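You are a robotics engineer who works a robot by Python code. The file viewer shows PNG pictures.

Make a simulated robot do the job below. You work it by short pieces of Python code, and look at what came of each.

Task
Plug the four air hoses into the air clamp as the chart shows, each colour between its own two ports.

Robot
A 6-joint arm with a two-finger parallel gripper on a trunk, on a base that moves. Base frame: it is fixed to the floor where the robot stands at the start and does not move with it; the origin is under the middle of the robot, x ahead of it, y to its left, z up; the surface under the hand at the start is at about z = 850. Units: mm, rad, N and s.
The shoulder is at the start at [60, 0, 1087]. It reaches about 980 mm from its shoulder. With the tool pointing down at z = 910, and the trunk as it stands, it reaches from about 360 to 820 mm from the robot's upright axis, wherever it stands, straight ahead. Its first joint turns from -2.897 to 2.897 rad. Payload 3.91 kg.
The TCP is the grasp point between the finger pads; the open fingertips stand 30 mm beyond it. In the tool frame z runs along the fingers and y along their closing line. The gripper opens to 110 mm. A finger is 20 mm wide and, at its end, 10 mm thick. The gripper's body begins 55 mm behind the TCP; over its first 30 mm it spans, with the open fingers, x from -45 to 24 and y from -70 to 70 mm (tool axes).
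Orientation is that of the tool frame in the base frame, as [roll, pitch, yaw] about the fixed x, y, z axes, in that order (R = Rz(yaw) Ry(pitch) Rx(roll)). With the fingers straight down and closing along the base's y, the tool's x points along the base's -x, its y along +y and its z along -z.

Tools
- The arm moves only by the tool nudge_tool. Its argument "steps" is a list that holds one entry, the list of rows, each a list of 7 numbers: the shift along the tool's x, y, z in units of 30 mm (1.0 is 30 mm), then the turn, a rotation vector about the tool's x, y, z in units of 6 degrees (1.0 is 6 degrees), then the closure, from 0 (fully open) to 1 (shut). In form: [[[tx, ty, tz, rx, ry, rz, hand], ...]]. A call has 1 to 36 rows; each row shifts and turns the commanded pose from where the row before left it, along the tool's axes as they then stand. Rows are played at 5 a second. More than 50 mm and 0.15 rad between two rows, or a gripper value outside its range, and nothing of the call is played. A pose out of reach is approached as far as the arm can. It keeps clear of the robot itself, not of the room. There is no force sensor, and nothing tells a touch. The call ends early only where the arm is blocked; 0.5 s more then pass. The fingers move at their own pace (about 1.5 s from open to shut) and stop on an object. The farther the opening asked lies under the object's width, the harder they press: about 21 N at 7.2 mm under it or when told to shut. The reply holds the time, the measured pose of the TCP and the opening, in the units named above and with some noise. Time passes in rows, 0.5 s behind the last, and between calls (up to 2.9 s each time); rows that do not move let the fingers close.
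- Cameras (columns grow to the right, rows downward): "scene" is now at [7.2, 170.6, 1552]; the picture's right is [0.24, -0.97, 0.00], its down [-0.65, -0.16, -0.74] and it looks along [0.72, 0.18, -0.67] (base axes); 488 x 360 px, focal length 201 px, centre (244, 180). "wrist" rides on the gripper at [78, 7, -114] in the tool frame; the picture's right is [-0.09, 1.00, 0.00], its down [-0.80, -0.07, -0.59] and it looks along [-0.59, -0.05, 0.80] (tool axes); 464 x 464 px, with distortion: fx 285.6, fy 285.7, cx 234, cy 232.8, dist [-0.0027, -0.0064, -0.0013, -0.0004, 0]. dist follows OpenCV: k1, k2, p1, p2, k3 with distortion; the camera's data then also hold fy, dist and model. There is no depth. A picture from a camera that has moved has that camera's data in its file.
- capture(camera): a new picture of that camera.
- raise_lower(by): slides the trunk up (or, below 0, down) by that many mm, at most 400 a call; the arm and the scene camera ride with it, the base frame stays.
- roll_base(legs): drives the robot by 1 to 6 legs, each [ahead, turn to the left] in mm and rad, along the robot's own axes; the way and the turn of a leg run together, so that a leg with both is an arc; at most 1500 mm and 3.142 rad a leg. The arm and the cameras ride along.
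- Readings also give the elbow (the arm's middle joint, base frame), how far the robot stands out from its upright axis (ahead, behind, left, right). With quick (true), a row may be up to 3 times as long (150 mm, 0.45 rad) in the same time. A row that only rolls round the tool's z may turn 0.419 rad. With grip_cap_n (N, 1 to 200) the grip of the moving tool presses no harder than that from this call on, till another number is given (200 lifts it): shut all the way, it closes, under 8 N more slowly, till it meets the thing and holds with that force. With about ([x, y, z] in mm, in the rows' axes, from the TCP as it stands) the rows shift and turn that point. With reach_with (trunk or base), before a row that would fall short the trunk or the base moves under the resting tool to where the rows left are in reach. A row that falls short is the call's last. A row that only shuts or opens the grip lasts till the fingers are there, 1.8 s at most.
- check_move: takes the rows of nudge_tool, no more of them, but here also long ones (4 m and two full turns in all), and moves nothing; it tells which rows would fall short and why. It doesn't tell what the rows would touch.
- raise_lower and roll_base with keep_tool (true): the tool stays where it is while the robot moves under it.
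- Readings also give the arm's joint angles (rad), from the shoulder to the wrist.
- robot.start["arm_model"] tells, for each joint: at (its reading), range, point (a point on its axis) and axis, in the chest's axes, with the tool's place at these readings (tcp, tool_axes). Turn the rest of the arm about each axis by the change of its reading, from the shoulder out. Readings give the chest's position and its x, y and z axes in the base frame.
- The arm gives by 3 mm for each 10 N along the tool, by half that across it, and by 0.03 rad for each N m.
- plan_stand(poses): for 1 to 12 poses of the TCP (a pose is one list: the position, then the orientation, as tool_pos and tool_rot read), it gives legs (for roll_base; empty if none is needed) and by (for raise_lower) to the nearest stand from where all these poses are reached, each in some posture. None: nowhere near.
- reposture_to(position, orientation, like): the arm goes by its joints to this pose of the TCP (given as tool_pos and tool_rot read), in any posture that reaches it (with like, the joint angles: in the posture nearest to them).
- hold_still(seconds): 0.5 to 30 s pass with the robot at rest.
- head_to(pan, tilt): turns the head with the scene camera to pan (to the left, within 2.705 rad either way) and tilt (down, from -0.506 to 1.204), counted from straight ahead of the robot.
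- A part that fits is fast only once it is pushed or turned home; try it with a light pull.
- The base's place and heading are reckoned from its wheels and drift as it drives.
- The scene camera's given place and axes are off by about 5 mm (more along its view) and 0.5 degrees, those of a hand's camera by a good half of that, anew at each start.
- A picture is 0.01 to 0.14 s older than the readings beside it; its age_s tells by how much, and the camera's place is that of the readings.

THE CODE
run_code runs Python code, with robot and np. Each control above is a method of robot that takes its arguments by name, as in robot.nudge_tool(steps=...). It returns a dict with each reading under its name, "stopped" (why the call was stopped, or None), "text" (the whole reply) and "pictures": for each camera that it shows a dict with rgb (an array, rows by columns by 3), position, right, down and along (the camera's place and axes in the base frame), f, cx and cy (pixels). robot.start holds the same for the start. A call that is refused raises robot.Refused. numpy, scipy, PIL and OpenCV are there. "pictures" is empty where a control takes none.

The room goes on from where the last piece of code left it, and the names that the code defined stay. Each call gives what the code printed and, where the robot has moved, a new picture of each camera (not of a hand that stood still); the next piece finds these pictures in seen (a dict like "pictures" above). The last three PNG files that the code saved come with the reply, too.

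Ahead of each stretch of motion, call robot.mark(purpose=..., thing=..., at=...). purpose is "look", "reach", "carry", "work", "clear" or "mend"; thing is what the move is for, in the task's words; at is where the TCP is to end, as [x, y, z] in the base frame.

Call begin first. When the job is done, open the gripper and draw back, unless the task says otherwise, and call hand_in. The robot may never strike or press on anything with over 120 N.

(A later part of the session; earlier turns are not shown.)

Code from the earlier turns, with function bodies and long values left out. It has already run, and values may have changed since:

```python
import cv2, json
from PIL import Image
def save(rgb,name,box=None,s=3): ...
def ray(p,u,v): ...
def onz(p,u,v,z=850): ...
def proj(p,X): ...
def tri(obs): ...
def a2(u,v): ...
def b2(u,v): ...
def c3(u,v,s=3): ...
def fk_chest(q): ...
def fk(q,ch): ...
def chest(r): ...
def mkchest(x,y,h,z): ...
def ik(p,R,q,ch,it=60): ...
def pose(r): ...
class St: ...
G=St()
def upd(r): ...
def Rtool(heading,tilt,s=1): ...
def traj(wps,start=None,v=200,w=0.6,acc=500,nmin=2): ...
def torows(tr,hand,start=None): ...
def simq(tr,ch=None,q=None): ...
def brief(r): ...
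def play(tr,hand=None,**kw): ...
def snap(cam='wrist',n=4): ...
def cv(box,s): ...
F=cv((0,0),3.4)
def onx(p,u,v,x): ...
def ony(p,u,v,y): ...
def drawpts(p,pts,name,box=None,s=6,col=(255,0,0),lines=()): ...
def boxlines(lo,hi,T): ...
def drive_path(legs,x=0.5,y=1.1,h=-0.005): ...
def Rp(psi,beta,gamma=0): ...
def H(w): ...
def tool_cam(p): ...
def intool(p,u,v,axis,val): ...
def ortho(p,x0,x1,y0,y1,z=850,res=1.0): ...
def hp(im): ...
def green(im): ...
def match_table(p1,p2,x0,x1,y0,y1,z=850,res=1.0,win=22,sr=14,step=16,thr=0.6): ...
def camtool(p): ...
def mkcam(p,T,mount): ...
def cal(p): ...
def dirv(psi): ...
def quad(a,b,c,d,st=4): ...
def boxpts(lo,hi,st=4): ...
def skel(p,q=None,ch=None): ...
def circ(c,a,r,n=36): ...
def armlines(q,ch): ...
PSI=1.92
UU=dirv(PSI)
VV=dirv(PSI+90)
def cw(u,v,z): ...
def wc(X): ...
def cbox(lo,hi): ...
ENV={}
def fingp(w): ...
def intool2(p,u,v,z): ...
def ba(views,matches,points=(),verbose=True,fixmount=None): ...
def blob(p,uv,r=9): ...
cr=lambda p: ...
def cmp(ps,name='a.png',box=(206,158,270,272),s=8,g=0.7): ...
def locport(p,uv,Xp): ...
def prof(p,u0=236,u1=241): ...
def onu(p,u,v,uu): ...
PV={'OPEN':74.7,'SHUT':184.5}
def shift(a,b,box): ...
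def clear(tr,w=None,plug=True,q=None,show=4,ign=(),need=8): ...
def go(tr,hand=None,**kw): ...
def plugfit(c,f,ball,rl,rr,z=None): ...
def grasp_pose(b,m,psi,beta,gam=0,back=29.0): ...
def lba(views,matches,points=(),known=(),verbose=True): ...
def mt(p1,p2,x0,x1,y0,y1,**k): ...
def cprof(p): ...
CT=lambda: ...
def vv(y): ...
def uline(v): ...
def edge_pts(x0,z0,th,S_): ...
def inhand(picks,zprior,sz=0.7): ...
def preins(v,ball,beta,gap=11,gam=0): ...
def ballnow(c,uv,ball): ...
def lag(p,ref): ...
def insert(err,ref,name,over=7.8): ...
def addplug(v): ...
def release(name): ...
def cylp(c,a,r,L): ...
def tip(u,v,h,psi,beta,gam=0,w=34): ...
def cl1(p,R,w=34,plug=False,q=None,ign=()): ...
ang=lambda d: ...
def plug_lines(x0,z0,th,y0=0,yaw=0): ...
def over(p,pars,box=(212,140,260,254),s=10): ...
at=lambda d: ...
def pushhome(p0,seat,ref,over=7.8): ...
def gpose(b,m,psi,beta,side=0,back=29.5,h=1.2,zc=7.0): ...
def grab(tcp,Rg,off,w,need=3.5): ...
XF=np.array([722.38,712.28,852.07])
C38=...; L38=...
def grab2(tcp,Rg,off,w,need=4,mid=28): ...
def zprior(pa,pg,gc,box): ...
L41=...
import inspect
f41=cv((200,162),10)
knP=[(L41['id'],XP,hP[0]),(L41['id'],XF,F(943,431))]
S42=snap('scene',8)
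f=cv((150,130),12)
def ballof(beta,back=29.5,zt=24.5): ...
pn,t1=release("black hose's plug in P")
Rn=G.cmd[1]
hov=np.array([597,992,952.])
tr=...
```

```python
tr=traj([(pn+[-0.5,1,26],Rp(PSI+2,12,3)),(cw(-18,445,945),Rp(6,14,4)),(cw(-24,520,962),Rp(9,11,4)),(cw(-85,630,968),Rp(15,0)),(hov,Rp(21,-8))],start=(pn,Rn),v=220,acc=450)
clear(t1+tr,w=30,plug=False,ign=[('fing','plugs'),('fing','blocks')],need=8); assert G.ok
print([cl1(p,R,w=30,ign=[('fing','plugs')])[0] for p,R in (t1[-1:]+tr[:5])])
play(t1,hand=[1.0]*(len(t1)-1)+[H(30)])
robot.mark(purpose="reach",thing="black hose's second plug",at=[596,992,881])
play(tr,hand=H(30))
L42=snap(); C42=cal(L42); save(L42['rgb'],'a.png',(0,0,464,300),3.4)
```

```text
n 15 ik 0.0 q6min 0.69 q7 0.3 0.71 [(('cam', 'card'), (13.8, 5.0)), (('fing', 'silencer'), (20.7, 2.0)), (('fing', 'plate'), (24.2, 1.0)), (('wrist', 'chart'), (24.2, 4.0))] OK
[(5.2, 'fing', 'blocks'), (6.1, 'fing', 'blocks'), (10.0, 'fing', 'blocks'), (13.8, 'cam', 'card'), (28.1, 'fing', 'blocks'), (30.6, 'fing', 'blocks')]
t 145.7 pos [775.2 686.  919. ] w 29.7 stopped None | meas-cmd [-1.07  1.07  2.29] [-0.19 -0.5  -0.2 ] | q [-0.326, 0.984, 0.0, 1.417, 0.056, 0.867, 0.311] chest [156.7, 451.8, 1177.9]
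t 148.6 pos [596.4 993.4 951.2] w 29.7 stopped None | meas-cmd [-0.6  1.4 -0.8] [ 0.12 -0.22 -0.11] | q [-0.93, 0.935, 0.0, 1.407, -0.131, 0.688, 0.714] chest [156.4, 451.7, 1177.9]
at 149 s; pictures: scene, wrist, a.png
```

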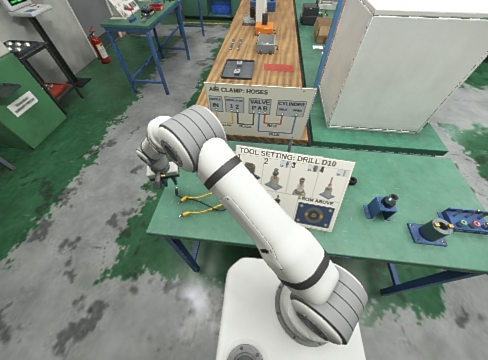

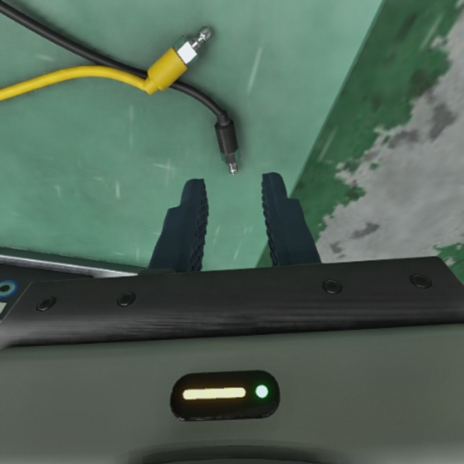

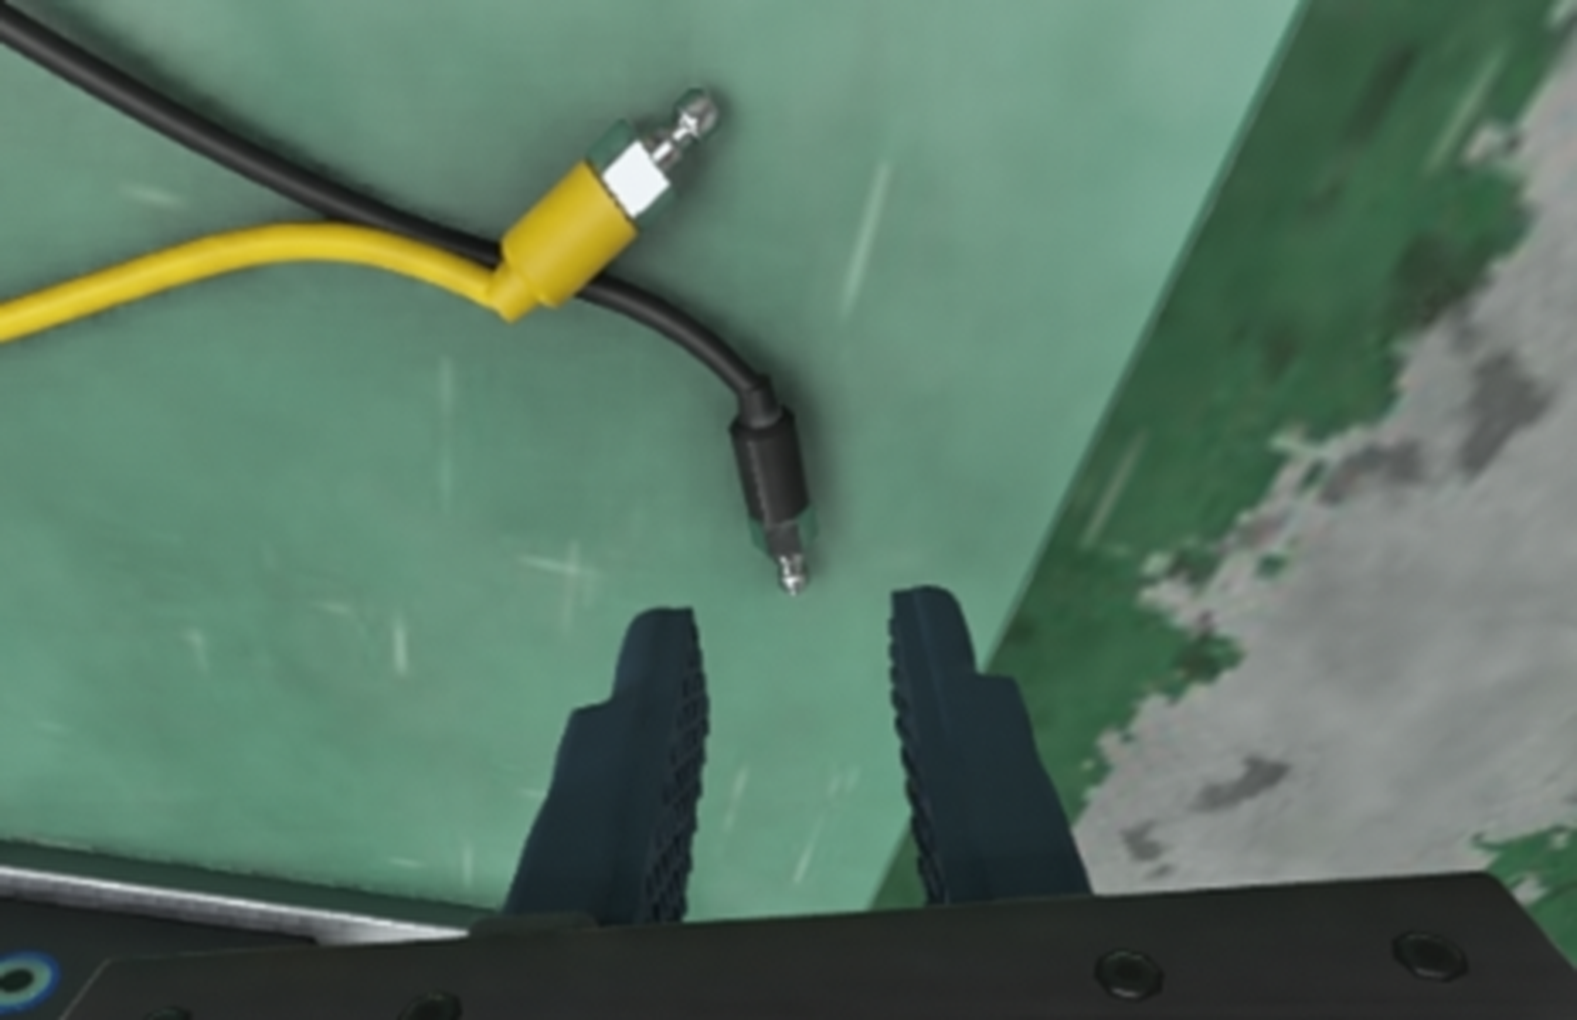

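```python
save(L42['rgb'],'a.png',(195,100,265,185),12); save(L42['rgb'],'b.png',(130,15,225,105),12)
```

```text
at 149 s; pictures: a.png, b.png
```

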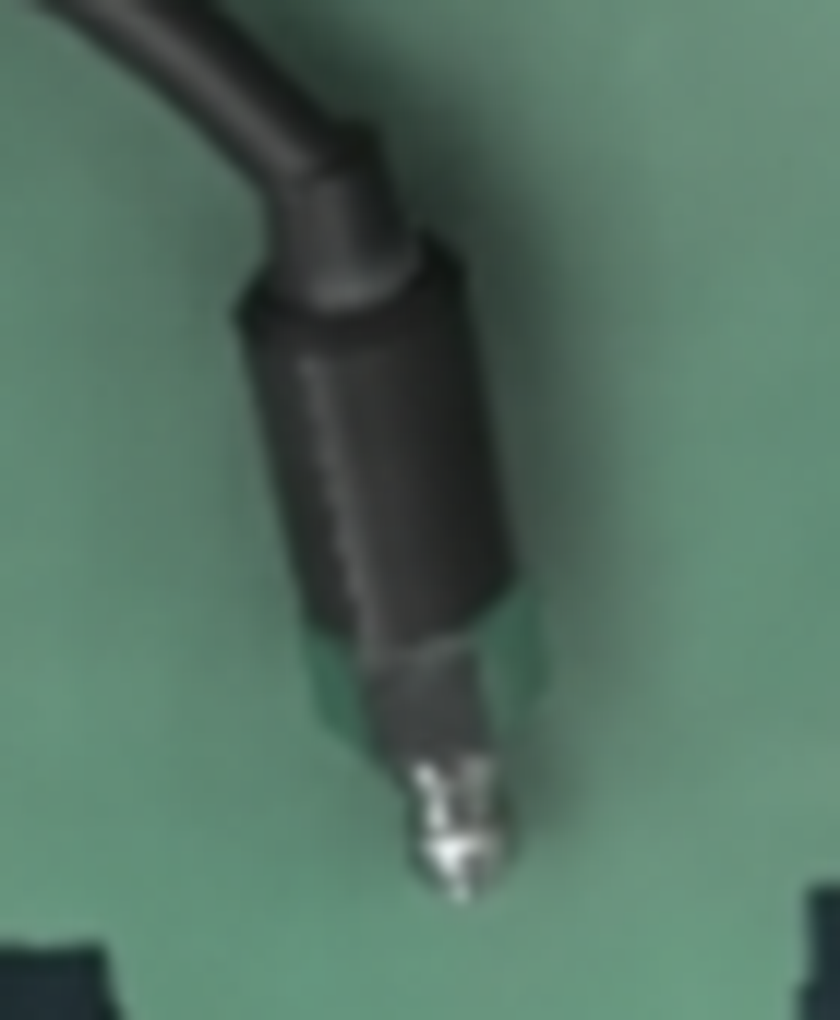

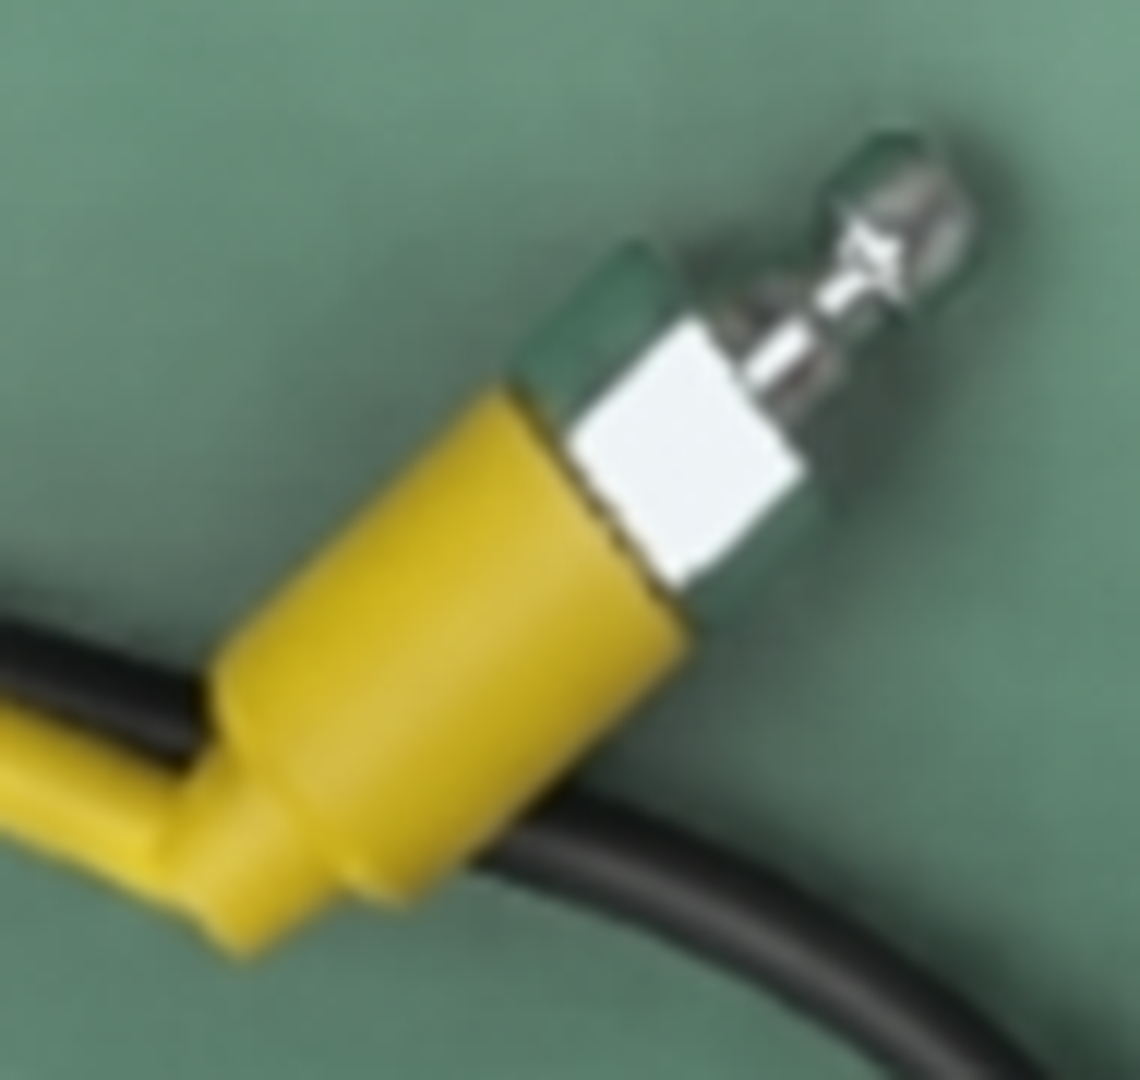

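```python
f=cv((195,100),12)
b,m,psi=plugfit(C42,f,(461,846),(236,312),(465,265))
fy=cv((130,15),12)
plugfit(C42,fy,(897,208),(205,675),(402,908),z=G.tz+11)
plugfit(C42,fy,(897,208),(500,378),(695,645),z=G.tz+10)
plugfit(C38,F,(1260,258),(1115,130),(1078,205),z=G.tz+9)
plugfit(C38,F,(1260,258),(1208,178),(1168,252),z=G.tz+9)
for uv in [(822,190),(965,235),(890,130),(905,300),(693,315),(805,470),(568,440),(675,585),(637,240)]: print(onz(C42,*fy(*uv),z=G.tz+8))
off=camtool(L42)[0]-G.cmd[0]; print(off)
h=blob(L42,F(15,980),r=4); print(h, wc(onu(C42,*h[0],7.5)))
```

```text
ball [ 625.42 1001.92  856.44] rear [591.28 985.45 856.44] len 37.89 dia 13.62 psi 25.8
ball [542.26 961.55 860.44] rear [575.04 937.67 860.44] len 40.55 dia 13.59 psi 143.9
ball [542.44 961.53 859.44] rear [558.69 950.16 859.44] len 19.83 dia 14.0 psi 145.0
ball [543.59 992.34 858.44] rear [557.57 956.96 858.44] len 38.04 dia 13.46 psi 111.6
ball [543.59 992.34 858.44] rear [549.62 976.02 858.44] len 17.39 dia 13.79 psi 110.3
[543.08 957.97 857.44]
[542.97 964.78 857.44]
[539.94 960.54 857.44]
[546.29 962.61 857.44]
[549.66 953.01 857.44]
[554.55 959.37 857.44]
[556.46 948.03 857.44]
[561.27 954.07 857.44]
[547.4  949.97 857.44]
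[-1.74  0.6  -1.03]
(array([  4.07, 288.  ]), (np.float64(9.0), np.float64(6.5))) [  7.5  549.41 892.19]
at 149 s; pictures: none, as the robot has not moved
```

```python
tcp,Rg=gpose(b,m,psi,-8); print(tcp)
off=np.array([-1.4,0.8,-0.9])
robot.mark(purpose="reach",thing="black hose's second plug",at=list(np.round(tcp,1)))
L43=grab2(tcp,Rg,off,28); C43=cal(L43)
```

```text
[595.57 987.52 880.95]
n 5 ik 0.0 q6min 0.57 q7 0.62 0.7 [(('body', 'blocks'), (149.2, 4.0)), (('fing', 'plate'), (155.8, 3.0)), (('body', 'plate'), (156.8, 4.0)), (('body', 'nozzle'), (162.1, 2.0))] OK
t 150.7 pos [596.  988.7 881.6] w 12.8 stopped None | meas-cmd [-0.97  1.98 -0.25] [-0.32  0.07 -0.2 ] | q [-0.922, 1.051, 0.0, 1.395, -0.131, 0.581, 0.634] chest [156.6, 451.8, 1177.9]
[-1.92  2.38 -1.45]
at 151 s; pictures: scene, wrist, a.png
```

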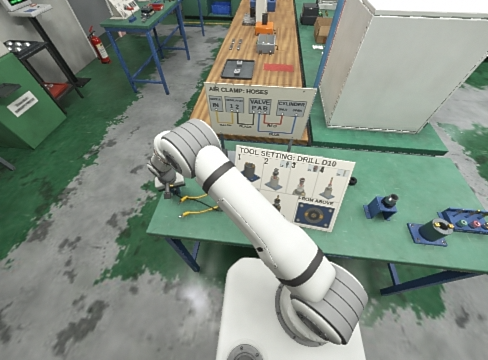

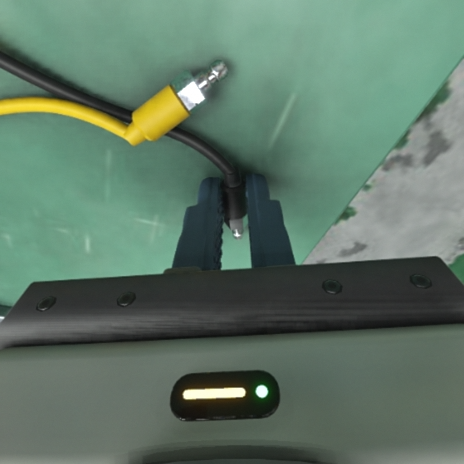

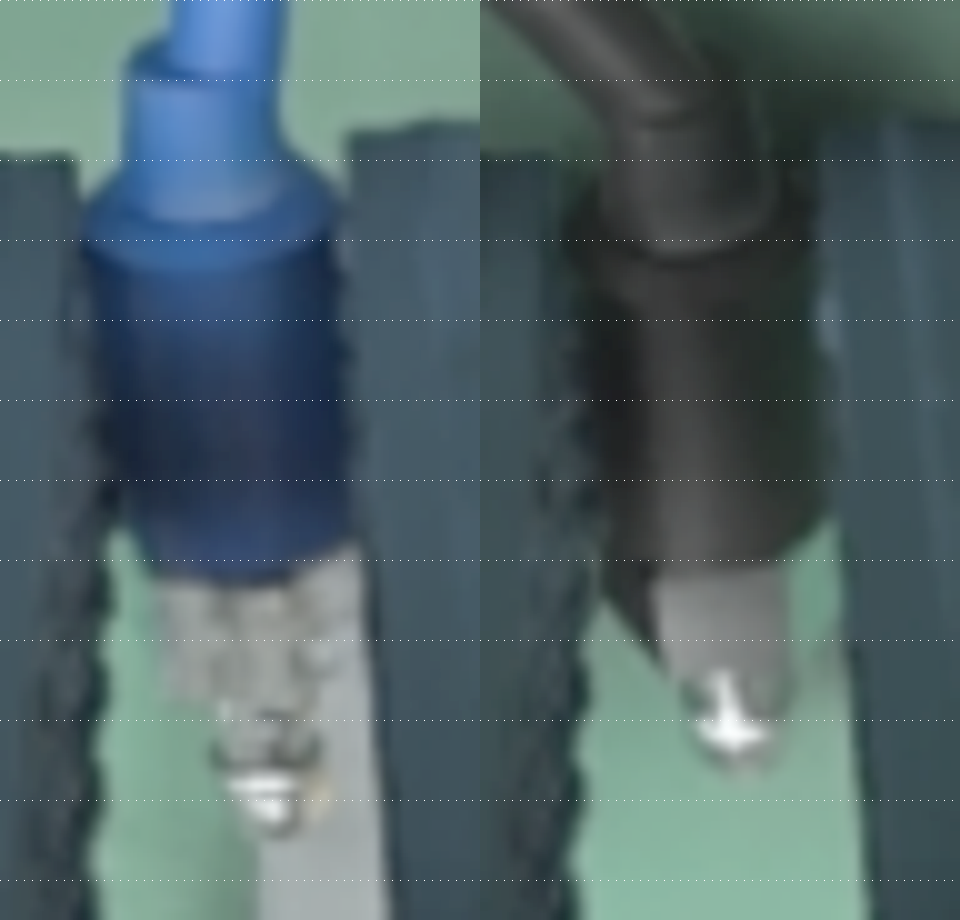

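```python
gc=(b+m)/2+dirv(psi)*(37.5/2-29.5); gc[2]=G.tz+7
zp=zprior(L42,L43,gc,(520,700,880,1040))
ball,hexf,th=inhand([122,255,305,580,685,778],zp)
cmp([L43],box=(212,162,260,254),s=14,g=0.55)
pp,Rpi=preins(PV['R2'],ball,-8)
p0=G.cmd[0]
tr=traj([(p0+[4,-1,24],Rp(24,-8)),(np.array([660,935,922.]),Rp(10,-8)),(pp-28*UU+8*VV+[0,0,2],Rp(PSI,-8)),(pp,Rpi)],v=170,acc=350)
clear(tr,show=5); print(pp)
```

```text
matches 63 64 55
z prior 24.29 off [-1.4   1.45 -1.33]
x0 0.36 z0 24.20 nose-down in tool 10.2 deg ball [-29.79   0.    29.64] hex [-19.34   0.    27.75] res [-0.26  0.46  0.11  0.49 -1.71  0.94 -0.13]
n 11 ik 0.0 q6min 0.55 q7 0.63 0.79 [(('plug', 'blocks'), (9.4, 10.0)), (('plug', 'plate'), (30.5, 10.0)), (('fing', 'blocks'), (30.8, 10.0)), (('body', 'gauge'), (35.0, 10.0)), (('fing', 'plate'), (35.7, 10.0))] OK
[742.52 819.51 916.9 ]
at 151 s; pictures: a.png
```

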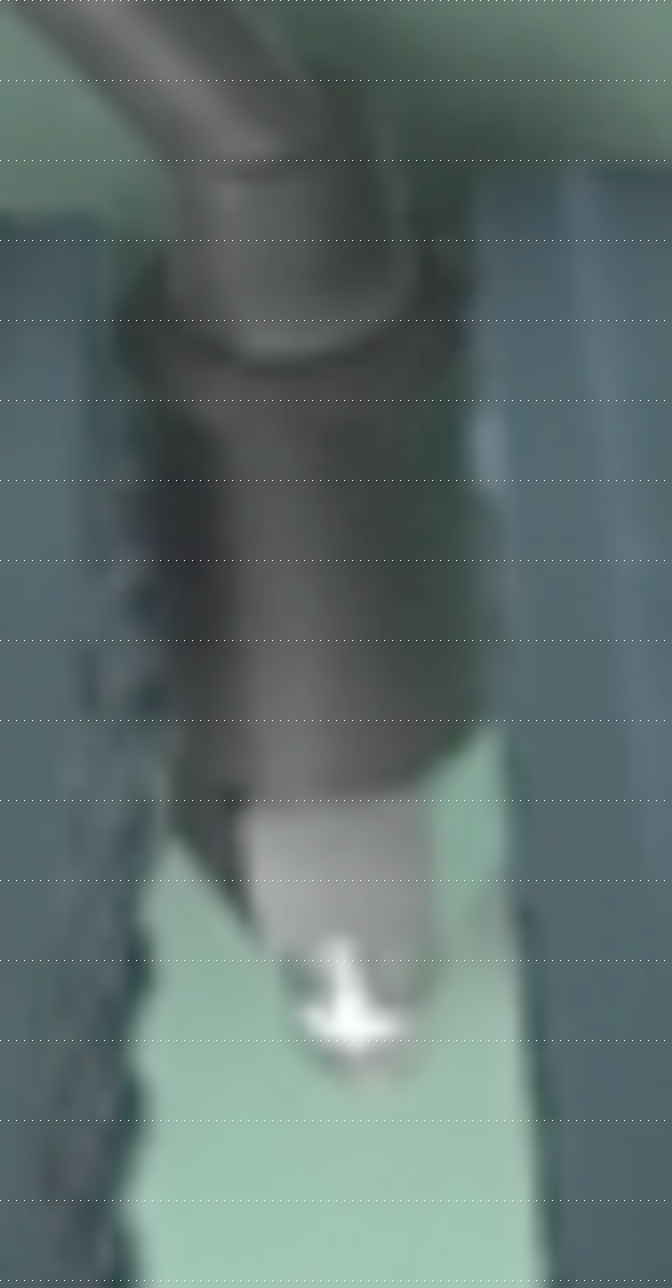

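```python
ball=np.array([-29.7,0,29.3]); be=-9.5
pp,Rpi=preins(PV['R2'],ball,be)
tr=traj([(p0+[8,-2,18],Rp(24,-8)),(np.array([660,930,912.]),Rp(10,-9)),(pp-28*UU+8*VV+[0,0,1],Rp(PSI,be)),(pp,Rpi)],v=160,acc=350)
robot.mark(purpose="carry",thing="black hose to the regulator's port 2",at=list(np.round(pp,1)))
go(tr)
L44=snap(); C44=cal(L44); save(L44['rgb'],'a.png',(0,0,464,300),3.4); cmp([L43,L44],name='b.png',box=(200,162,280,274),s=10)
```

```text
n 11 ik 0.0 q6min 0.52 q7 0.63 0.81 [(('plug', 'blocks'), (9.4, 10.0)), (('plug', 'plate'), (30.0, 10.0)), (('fing', 'blocks'), (30.6, 10.0)), (('fing', 'plate'), (34.9, 10.0))] OK
t 153.3 pos [741.9 821.7 916.2] w 12.8 stopped None | meas-cmd [-0.11  2.21  0.5 ] [-0.04  0.05 -0.  ] | q [-0.586, 0.951, 0.0, 1.499, -0.178, 0.56, 0.752] chest [156.7, 451.7, 1177.9]
at 153 s; pictures: scene, wrist, a.png, b.png
```

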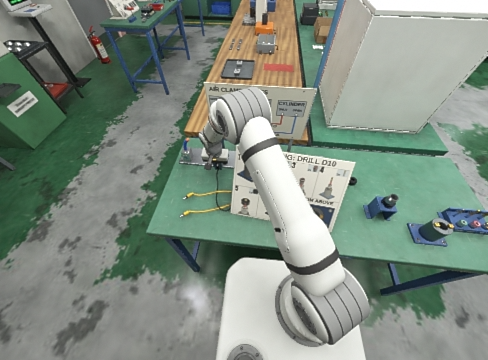

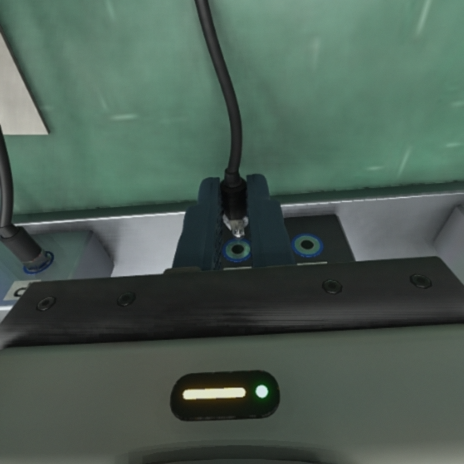

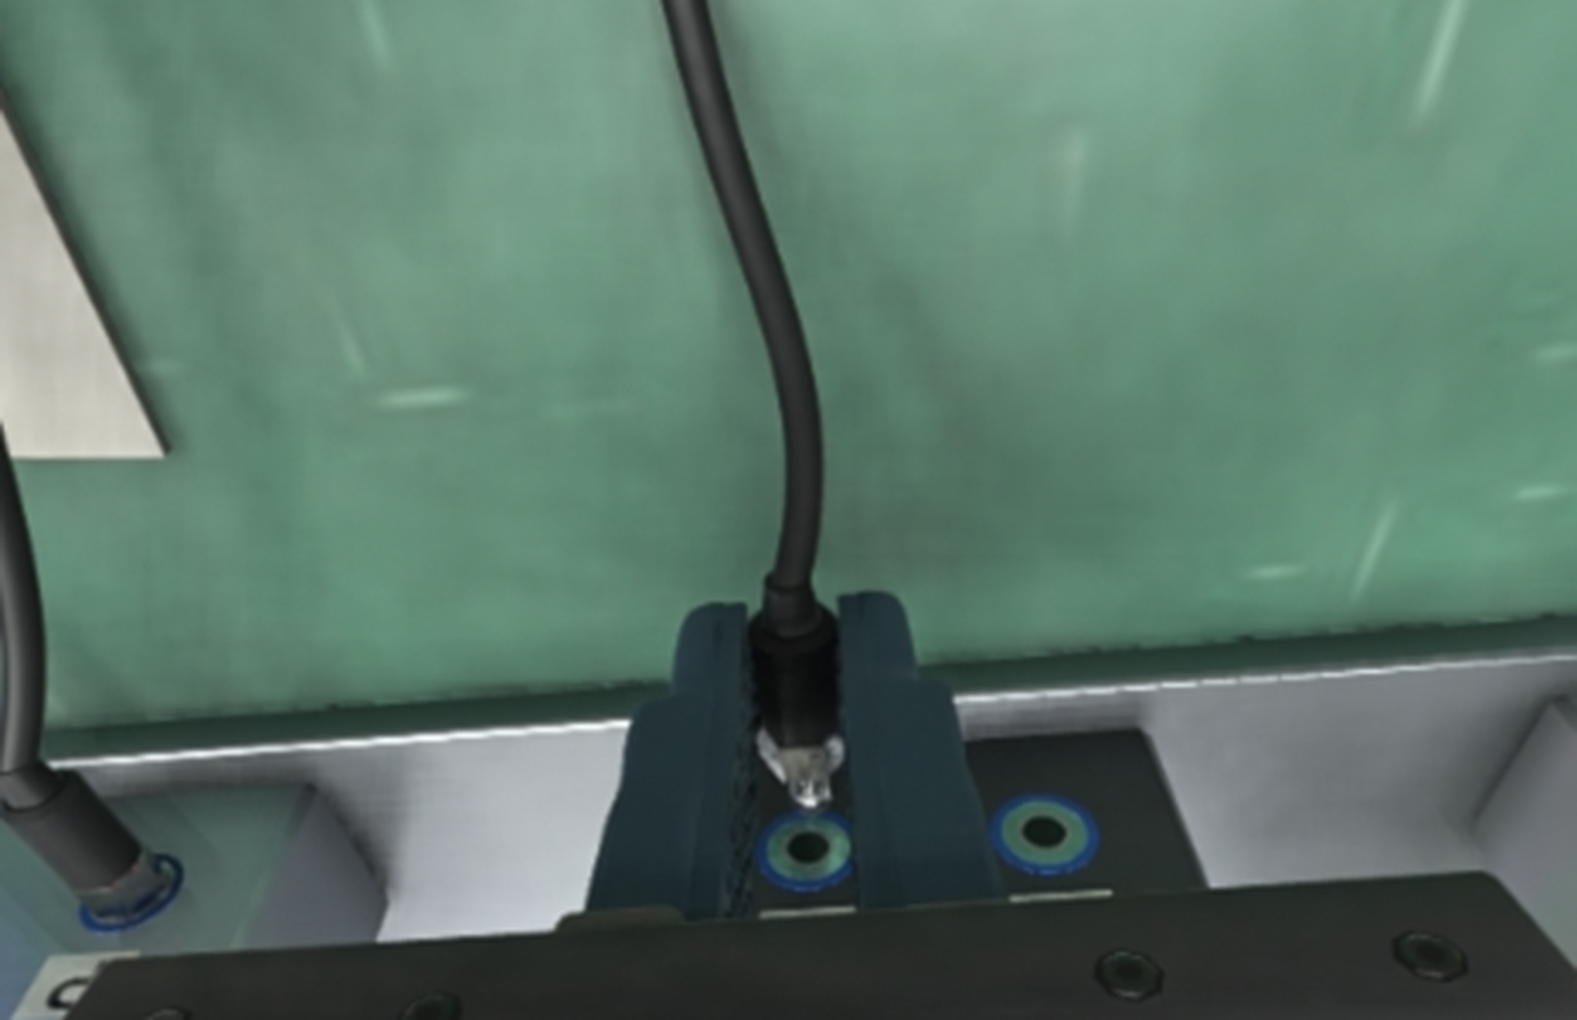

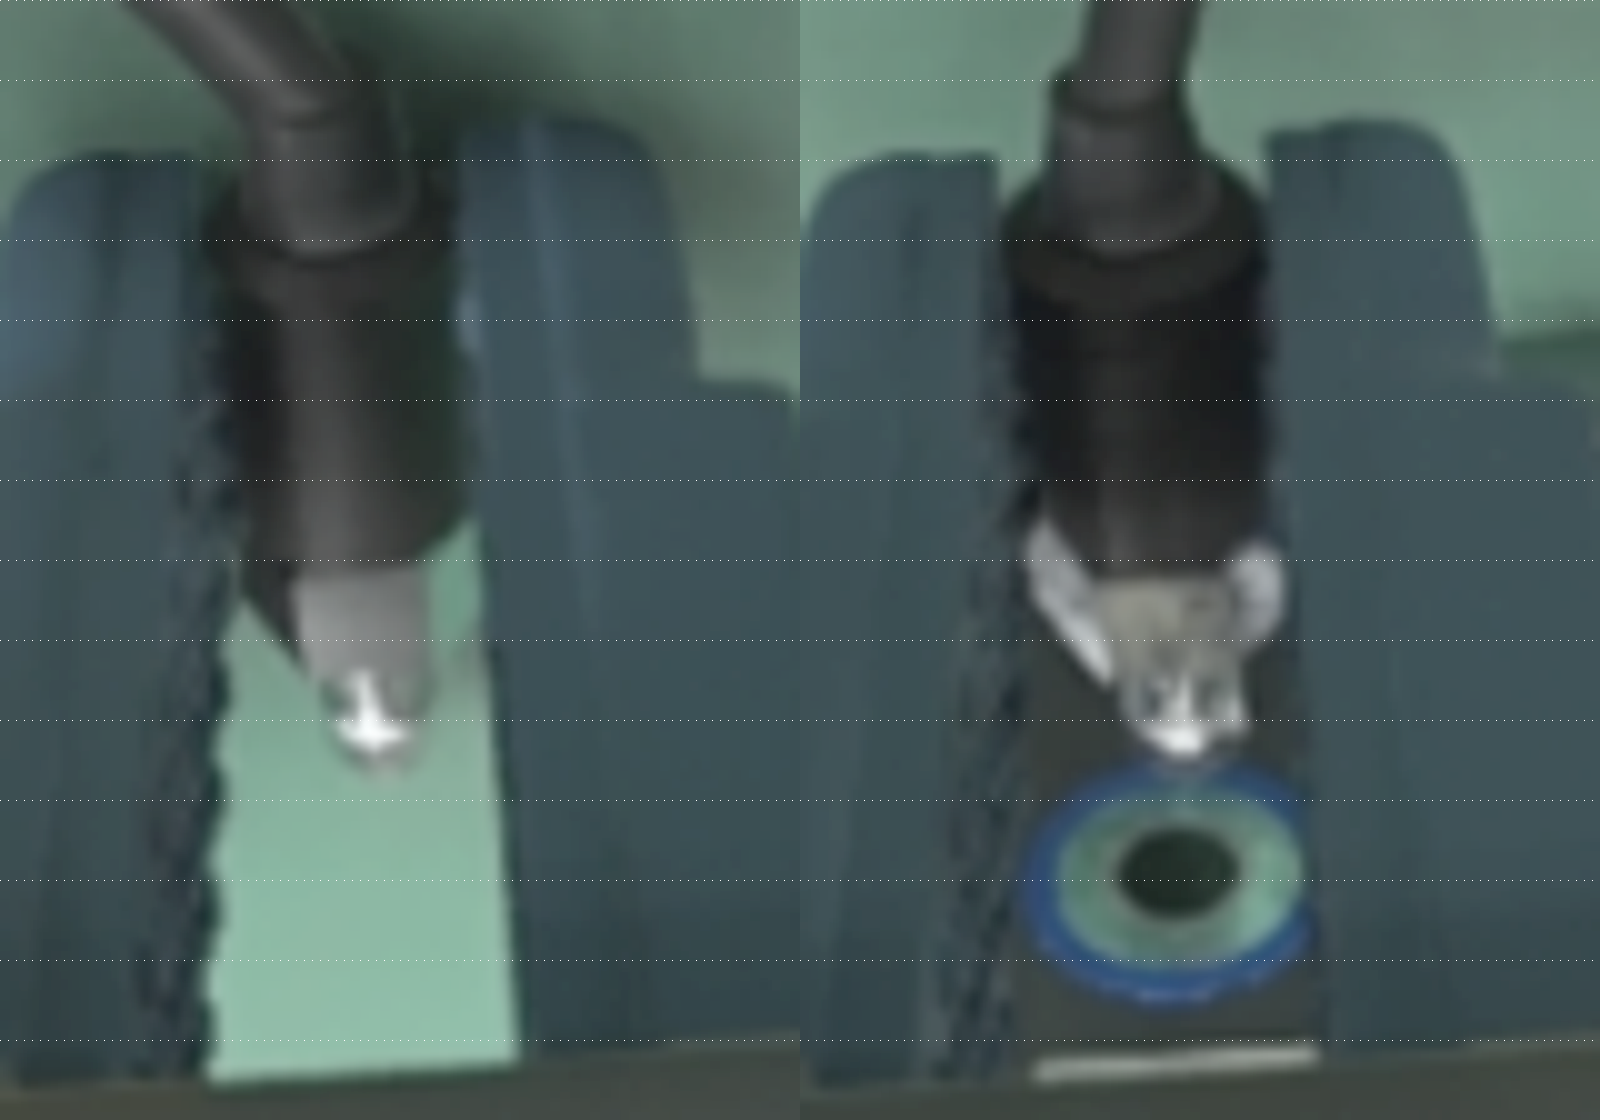

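```python
X2=cw(7.5,550,891); X1=cw(7.5,594.6,891)
ims=[];
for p in G.pics:
    if 'dist' not in p: continue
    c=cal(p)
    for nm,X in (('R2',X2),('R1',X1)):
        if (X-c['position'])@c['along']<30: continue
        uv=proj(c,X)
        if 2<uv[0]<462 and 2<uv[1]<295-uv[0]*0.085: print(p['id'],nm,uv,np.round(c['position']))
print(L38['id'],L42['id'],L44['id'])
```

```text
0 R2 [296.31 120.96] [ 683.  493. 1376.]
0 R1 [292.99 100.83] [ 683.  493. 1376.]
2 R2 [295.14 118.34] [ 682.  489. 1376.]
2 R1 [291.67  98.33] [ 682.  489. 1376.]
11 R1 [353.4 223.1] [ 685.  350. 1027.]
12 R1 [235.57 228.04] [ 698.  350. 1030.]
13 R1 [152.83 233.64] [ 702.  348. 1030.]
14 R1 [201.63 230.5 ] [ 705.  349. 1032.]
15 R2 [427.95 212.54] [ 709.  349. 1031.]
15 R1 [ 24.81 244.88] [ 709.  349. 1031.]
16 R2 [455.36 210.99] [ 705.  349. 1028.]
16 R1 [ 82.01 239.86] [ 705.  349. 1028.]
17 R2 [304.69 214.7 ] [ 687.  774. 1084.]
17 R1 [364.77 210.32] [ 687.  774. 1084.]
22 R2 [359.7  196.79] [ 694.  795. 1047.]
22 R1 [437.4  153.35] [ 694.  795. 1047.]
31 R2 [183.  174.2] [ 759.  743. 1080.]
31 R1 [185.45 228.12] [ 759.  743. 1080.]
34 R2 [ 30.52 118.27] [ 724.  777. 1001.]
34 R1 [ 34.5  219.65] [ 724.  777. 1001.]
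35 R2 [ 64.91 108.35] [744. 776. 999.]
35 R1 [ 41.37 206.49] [744. 776. 999.]
36 R2 [ 86.68 153.75] [753. 766. 999.]
36 R1 [ 65.15 240.78] [753. 766. 999.]
37 R2 [ 82.85 213.88] [744. 747. 998.]
38 R2 [ 75.4  205.09] [747. 744. 997.]
38 R1 [ 70.37 279.58] [747. 744. 997.]
56 R2 [334.94 250.23] [ 688.  766. 1047.]
56 R1 [406.87 243.42] [ 688.  766. 1047.]
63 R2 [  5.43 287.04] [ 508.  966. 1051.]
65 R2 [237.62 250.19] [ 646.  824. 1012.]
65 R1 [306.49 245.6 ] [ 646.  824. 1012.]
54 63 65
at 153 s; pictures: none, as the robot has not moved
```

```python
def blob2(p,uv,r=9,it=2):
    for _ in range(it):
        # start at the darkest spot near uv
        g=cv2.GaussianBlur(p['rgb'][...,1].astype(np.float32),(0,0),1.2); u0,v0=int(round(uv[0])),int(round(uv[1]))
        w=g[v0-3:v0+4,u0-3:u0+4]; j,i=np.unravel_index(w.argmin(),w.shape); uv,sz=blob(p,(u0-3+i,v0-3+j),r)
    return uv,sz
vs=[G.pics[i] for i in (17,22,56)]+[L44]; o2=[];o1=[]
for p in vs:
    c=cal(p); a,sa=blob2(p,proj(c,X2),7); b_,sb=blob2(p,proj(c,X1),7); o2.append((p['id'],a)); o1.append((p['id'],b_)); print(p['id'],a,np.round(sa,1),b_,np.round(sb,1))
ims=[]
for p,(i,a),(j,b_) in zip(vs,o2,o1):
    row=[]
    for uv in (a,b_):
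        u0,v0=int(uv[0])-18,int(uv[1])-18; im=np.array(Image.fromarray(p['rgb']).crop((u0,v0,u0+36,v0+36)).resize((360,360),Image.BICUBIC))
        cv2.circle(im,(int((uv[0]-u0+.5)*10),int((uv[1]-v0+.5)*10)),3,(255,0,0),-1); row.append(im)
    ims.append(np.vstack(row))
Image.fromarray(np.hstack(ims)).save('a.png')
Ms=[mt(L41,L44,660,785,720,830,step=10,win=16)]+[mt(p,L44,660,785,720,950,step=10,win=16) for p in vs[:3]]
cs,Xs=lba([L41]+vs,Ms,[o2,o1],known=knP+[(L44['id'],XF,F(167,456))])
c=cs[L44['id']]; T=c['tool']
print(inhand([120,255,305,582,690,772],24.3))
bt=ballnow(c,f41(381,712),ball); print(bt, wc(Xs[0])-wc(T[0]+T[1]@bt), wc(onu(c,*o2[-1][1],7.5))-wc(T[0]+T[1]@bt))
```

```text
17 [306.18 216.3 ] [5.9 4.1] [364.95 211.9 ] [11.2  4.5]
22 [361.86 197.64] [13.4  8.8] [442.47 153.13] [15.   9.5]
56 [335.69 252.24] [13.5  6.5] [408.27 245.58] [13.9  6.1]
65 [237.02 248.82] [11.4  9.1] [306.59 244.24] [12.2  9.1]
matches 58 65 47
matches 17 65 139
matches 22 65 33
matches 56 65 60
58 [-0.84 -0.35 -0.2 ] [-0.02  0.01  0.06] vs cmd [-1.37  1.01 -0.55] [-0.16 -0.17 -0.07]
17 [-0.72 -0.16 -0.29] [ 0.09  0.03 -0.01] vs cmd [-1.1  -0.15 -1.29] [ 0.19 -0.08  0.  ]
22 [ 0.38 -0.6  -1.6 ] [-0.06  0.03 -0.03] vs cmd [-1.49  0.04 -0.33] [-0.05 -0.23  0.1 ]
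56 [-0.74 -0.29 -0.14] [-0.06 -0.01  0.02] vs cmd [-0.6   0.31  0.41] [ 0.01 -0.35  0.09]
65 [1.05 0.08 1.21] [-0.06  0.02 -0.  ] vs cmd [-1.29  1.13 -0.41] [-0.06 -0.01  0.02]
pt 0 [787.6  820.84 892.33] [  7.23 549.91 892.33] [[-1.2, -0.1], [0.3, -0.2], [0.2, -0.1], [0.3, 0.2]]
pt 1 [786.57 865.76 891.82] [  7.7  594.84 891.82] [[0.5, 0.1], [-0.5, 0.2], [0.1, -0.0], [0.3, 0.1]]
x0 0.56 z0 23.85 nose-down in tool 10.4 deg ball [-29.57   0.    29.37] hex [-19.13   0.    27.46] res [ 0.42  0.53  0.21 -0.16 -3.28  2.64 -0.64]
(array([-29.57,   0.  ,  29.37]), array([-19.13,   0.  ,  27.46]), np.float64(10.371865864749683))
[-29.7   -0.06  29.3 ] [12.73 -1.28  1.04] [13.   -1.48  0.59]
at 153 s; pictures: a.png
```

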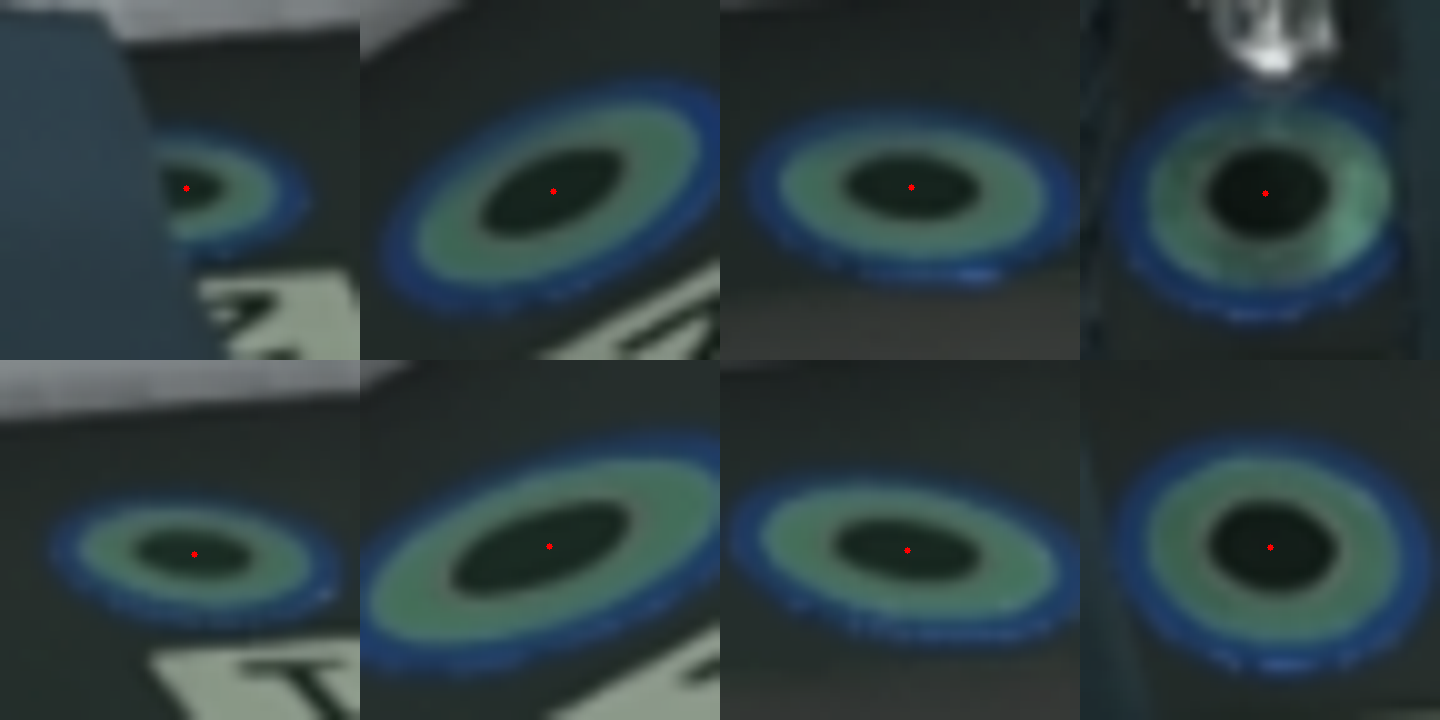

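```python
cs,Xs=lba([L41]+vs,Ms,[o2[1:],o1],known=knP+[(L44['id'],XF,F(167,456))])
c=cs[L44['id']]; T=c['tool']; XR2,XR1=Xs; hR1_44=o1[-1][1]; hR2_44=o2[-1][1]
bt=ballnow(c,f41(381,712),ball); err=wc(XR2)-wc(T[0]+T[1]@bt); print(err)
assert abs(err[0]-13)<1.2 and abs(err[1]+1.4)<0.8 and abs(err[2]-0.6)<1
ps=insert(err,T[0]-L44['cmd'][0],"black hose into the regulator's port 2")
```

```text
58 [-0.84 -0.35 -0.21] [-0.02  0.01  0.06] vs cmd [-1.37  1.01 -0.56] [-0.17 -0.17 -0.07]
17 [-0.76  0.1  -0.12] [-0.01  0.01  0.02] vs cmd [-1.13  0.11 -1.13] [ 0.08 -0.1   0.03]
22 [ 0.38 -0.71 -1.68] [-0.03  0.02 -0.05] vs cmd [-1.49 -0.07 -0.4 ] [-0.02 -0.24  0.07]
56 [-0.75 -0.45 -0.16] [-0.01  0.01  0.01] vs cmd [-0.61  0.15  0.38] [ 0.05 -0.33  0.08]
65 [1.07 0.05 1.17] [-0.06  0.03  0.01] vs cmd [-1.27  1.11 -0.45] [-0.06  0.01  0.03]
pt 0 [787.92 820.64 891.87] [  7.54 549.7  891.87] [[0.1, -0.0], [-0.1, -0.1], [0.0, 0.1]]
pt 1 [786.65 865.76 891.71] [  7.78 594.83 891.71] [[0.2, 0.2], [-0.4, 0.1], [0.1, -0.1], [0.3, 0.1]]
[13.03 -1.47  0.62]
t 154.9 pos [755.6 819.4 916.5] w 12.8 stopped None | meas-cmd [-2.19  0.85  0.19] [-0.15  0.1  -0.02] | q [-0.571, 0.974, 0.0, 1.447, -0.166, 0.59, 0.723] chest [156.2, 451.7, 1177.9]
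lag at entry 1.1
t 156.3 pos [765.3 821.1 917.3] w 12.8 stopped None | meas-cmd [-8.18  2.02  0.99] [-0.18  0.84  0.04] | q [-0.56, 0.997, 0.0, 1.395, -0.145, 0.628, 0.689] chest [154.0, 450.5, 1179.1]
lag pushed 7.3 -> past seat by 0.5
t 157.4 pos [766.1 820.4 917.7] w 12.8 stopped None | meas-cmd [3.92 1.7  1.39] [ 0.11 -0.52  0.13] | q [-0.564, 0.983, 0.0, 1.428, -0.168, 0.592, 0.716] chest [158.0, 450.8, 1178.5]
lag pulled -3.7
at 157 s; pictures: scene, wrist, a.png
```

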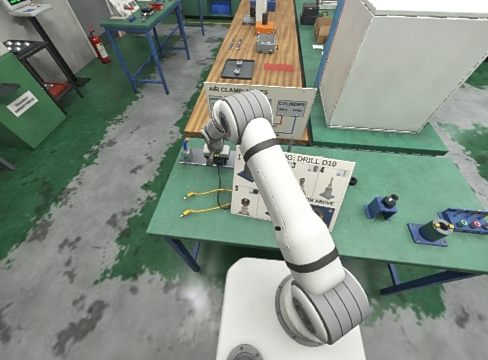

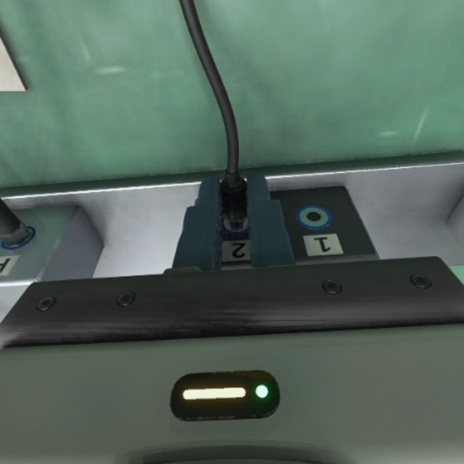

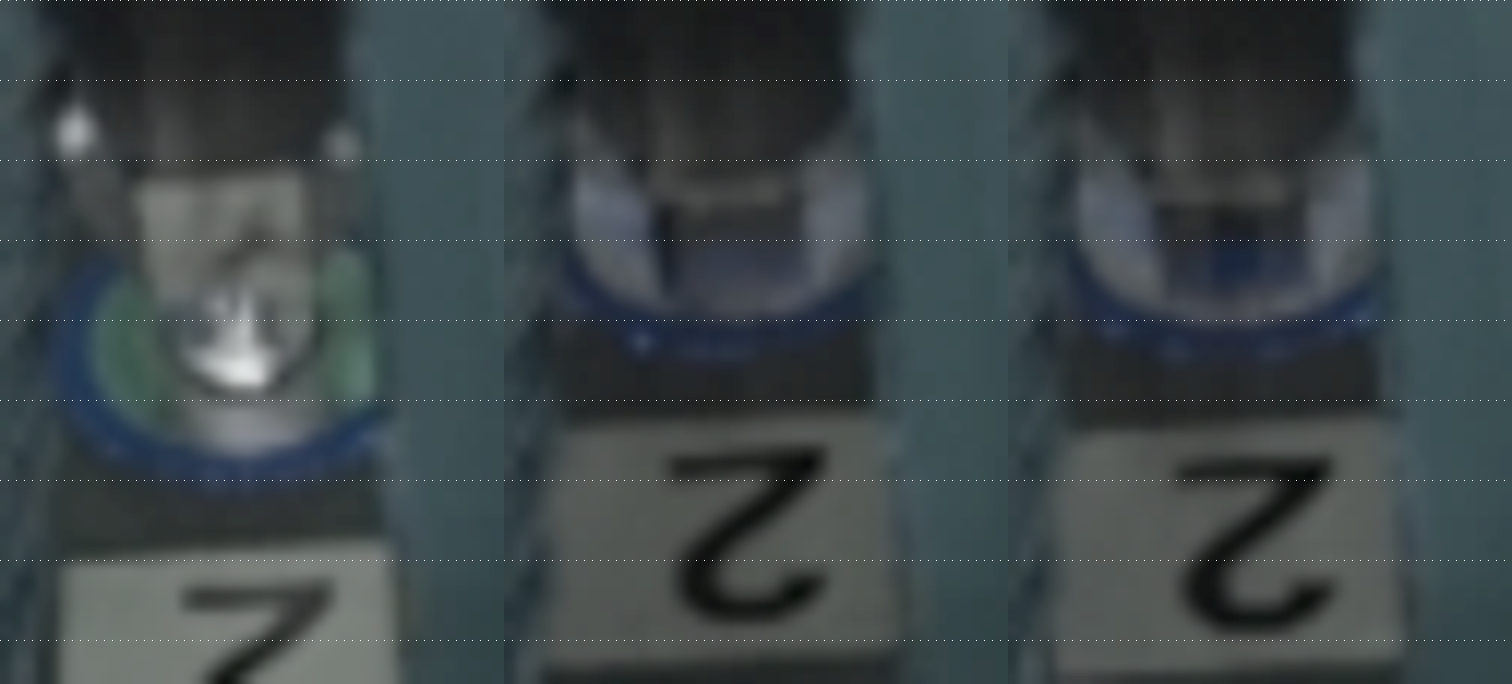

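```python
addplug(PV['R2']); L45=ps[-1]
S45=snap('scene',8); save(S45['rgb'],'a.png',(150,130,270,240),12); save(L45['rgb'],'b.png',(0,0,464,300),3.4)
```

```text
at 157 s; pictures: a.png, b.png
```

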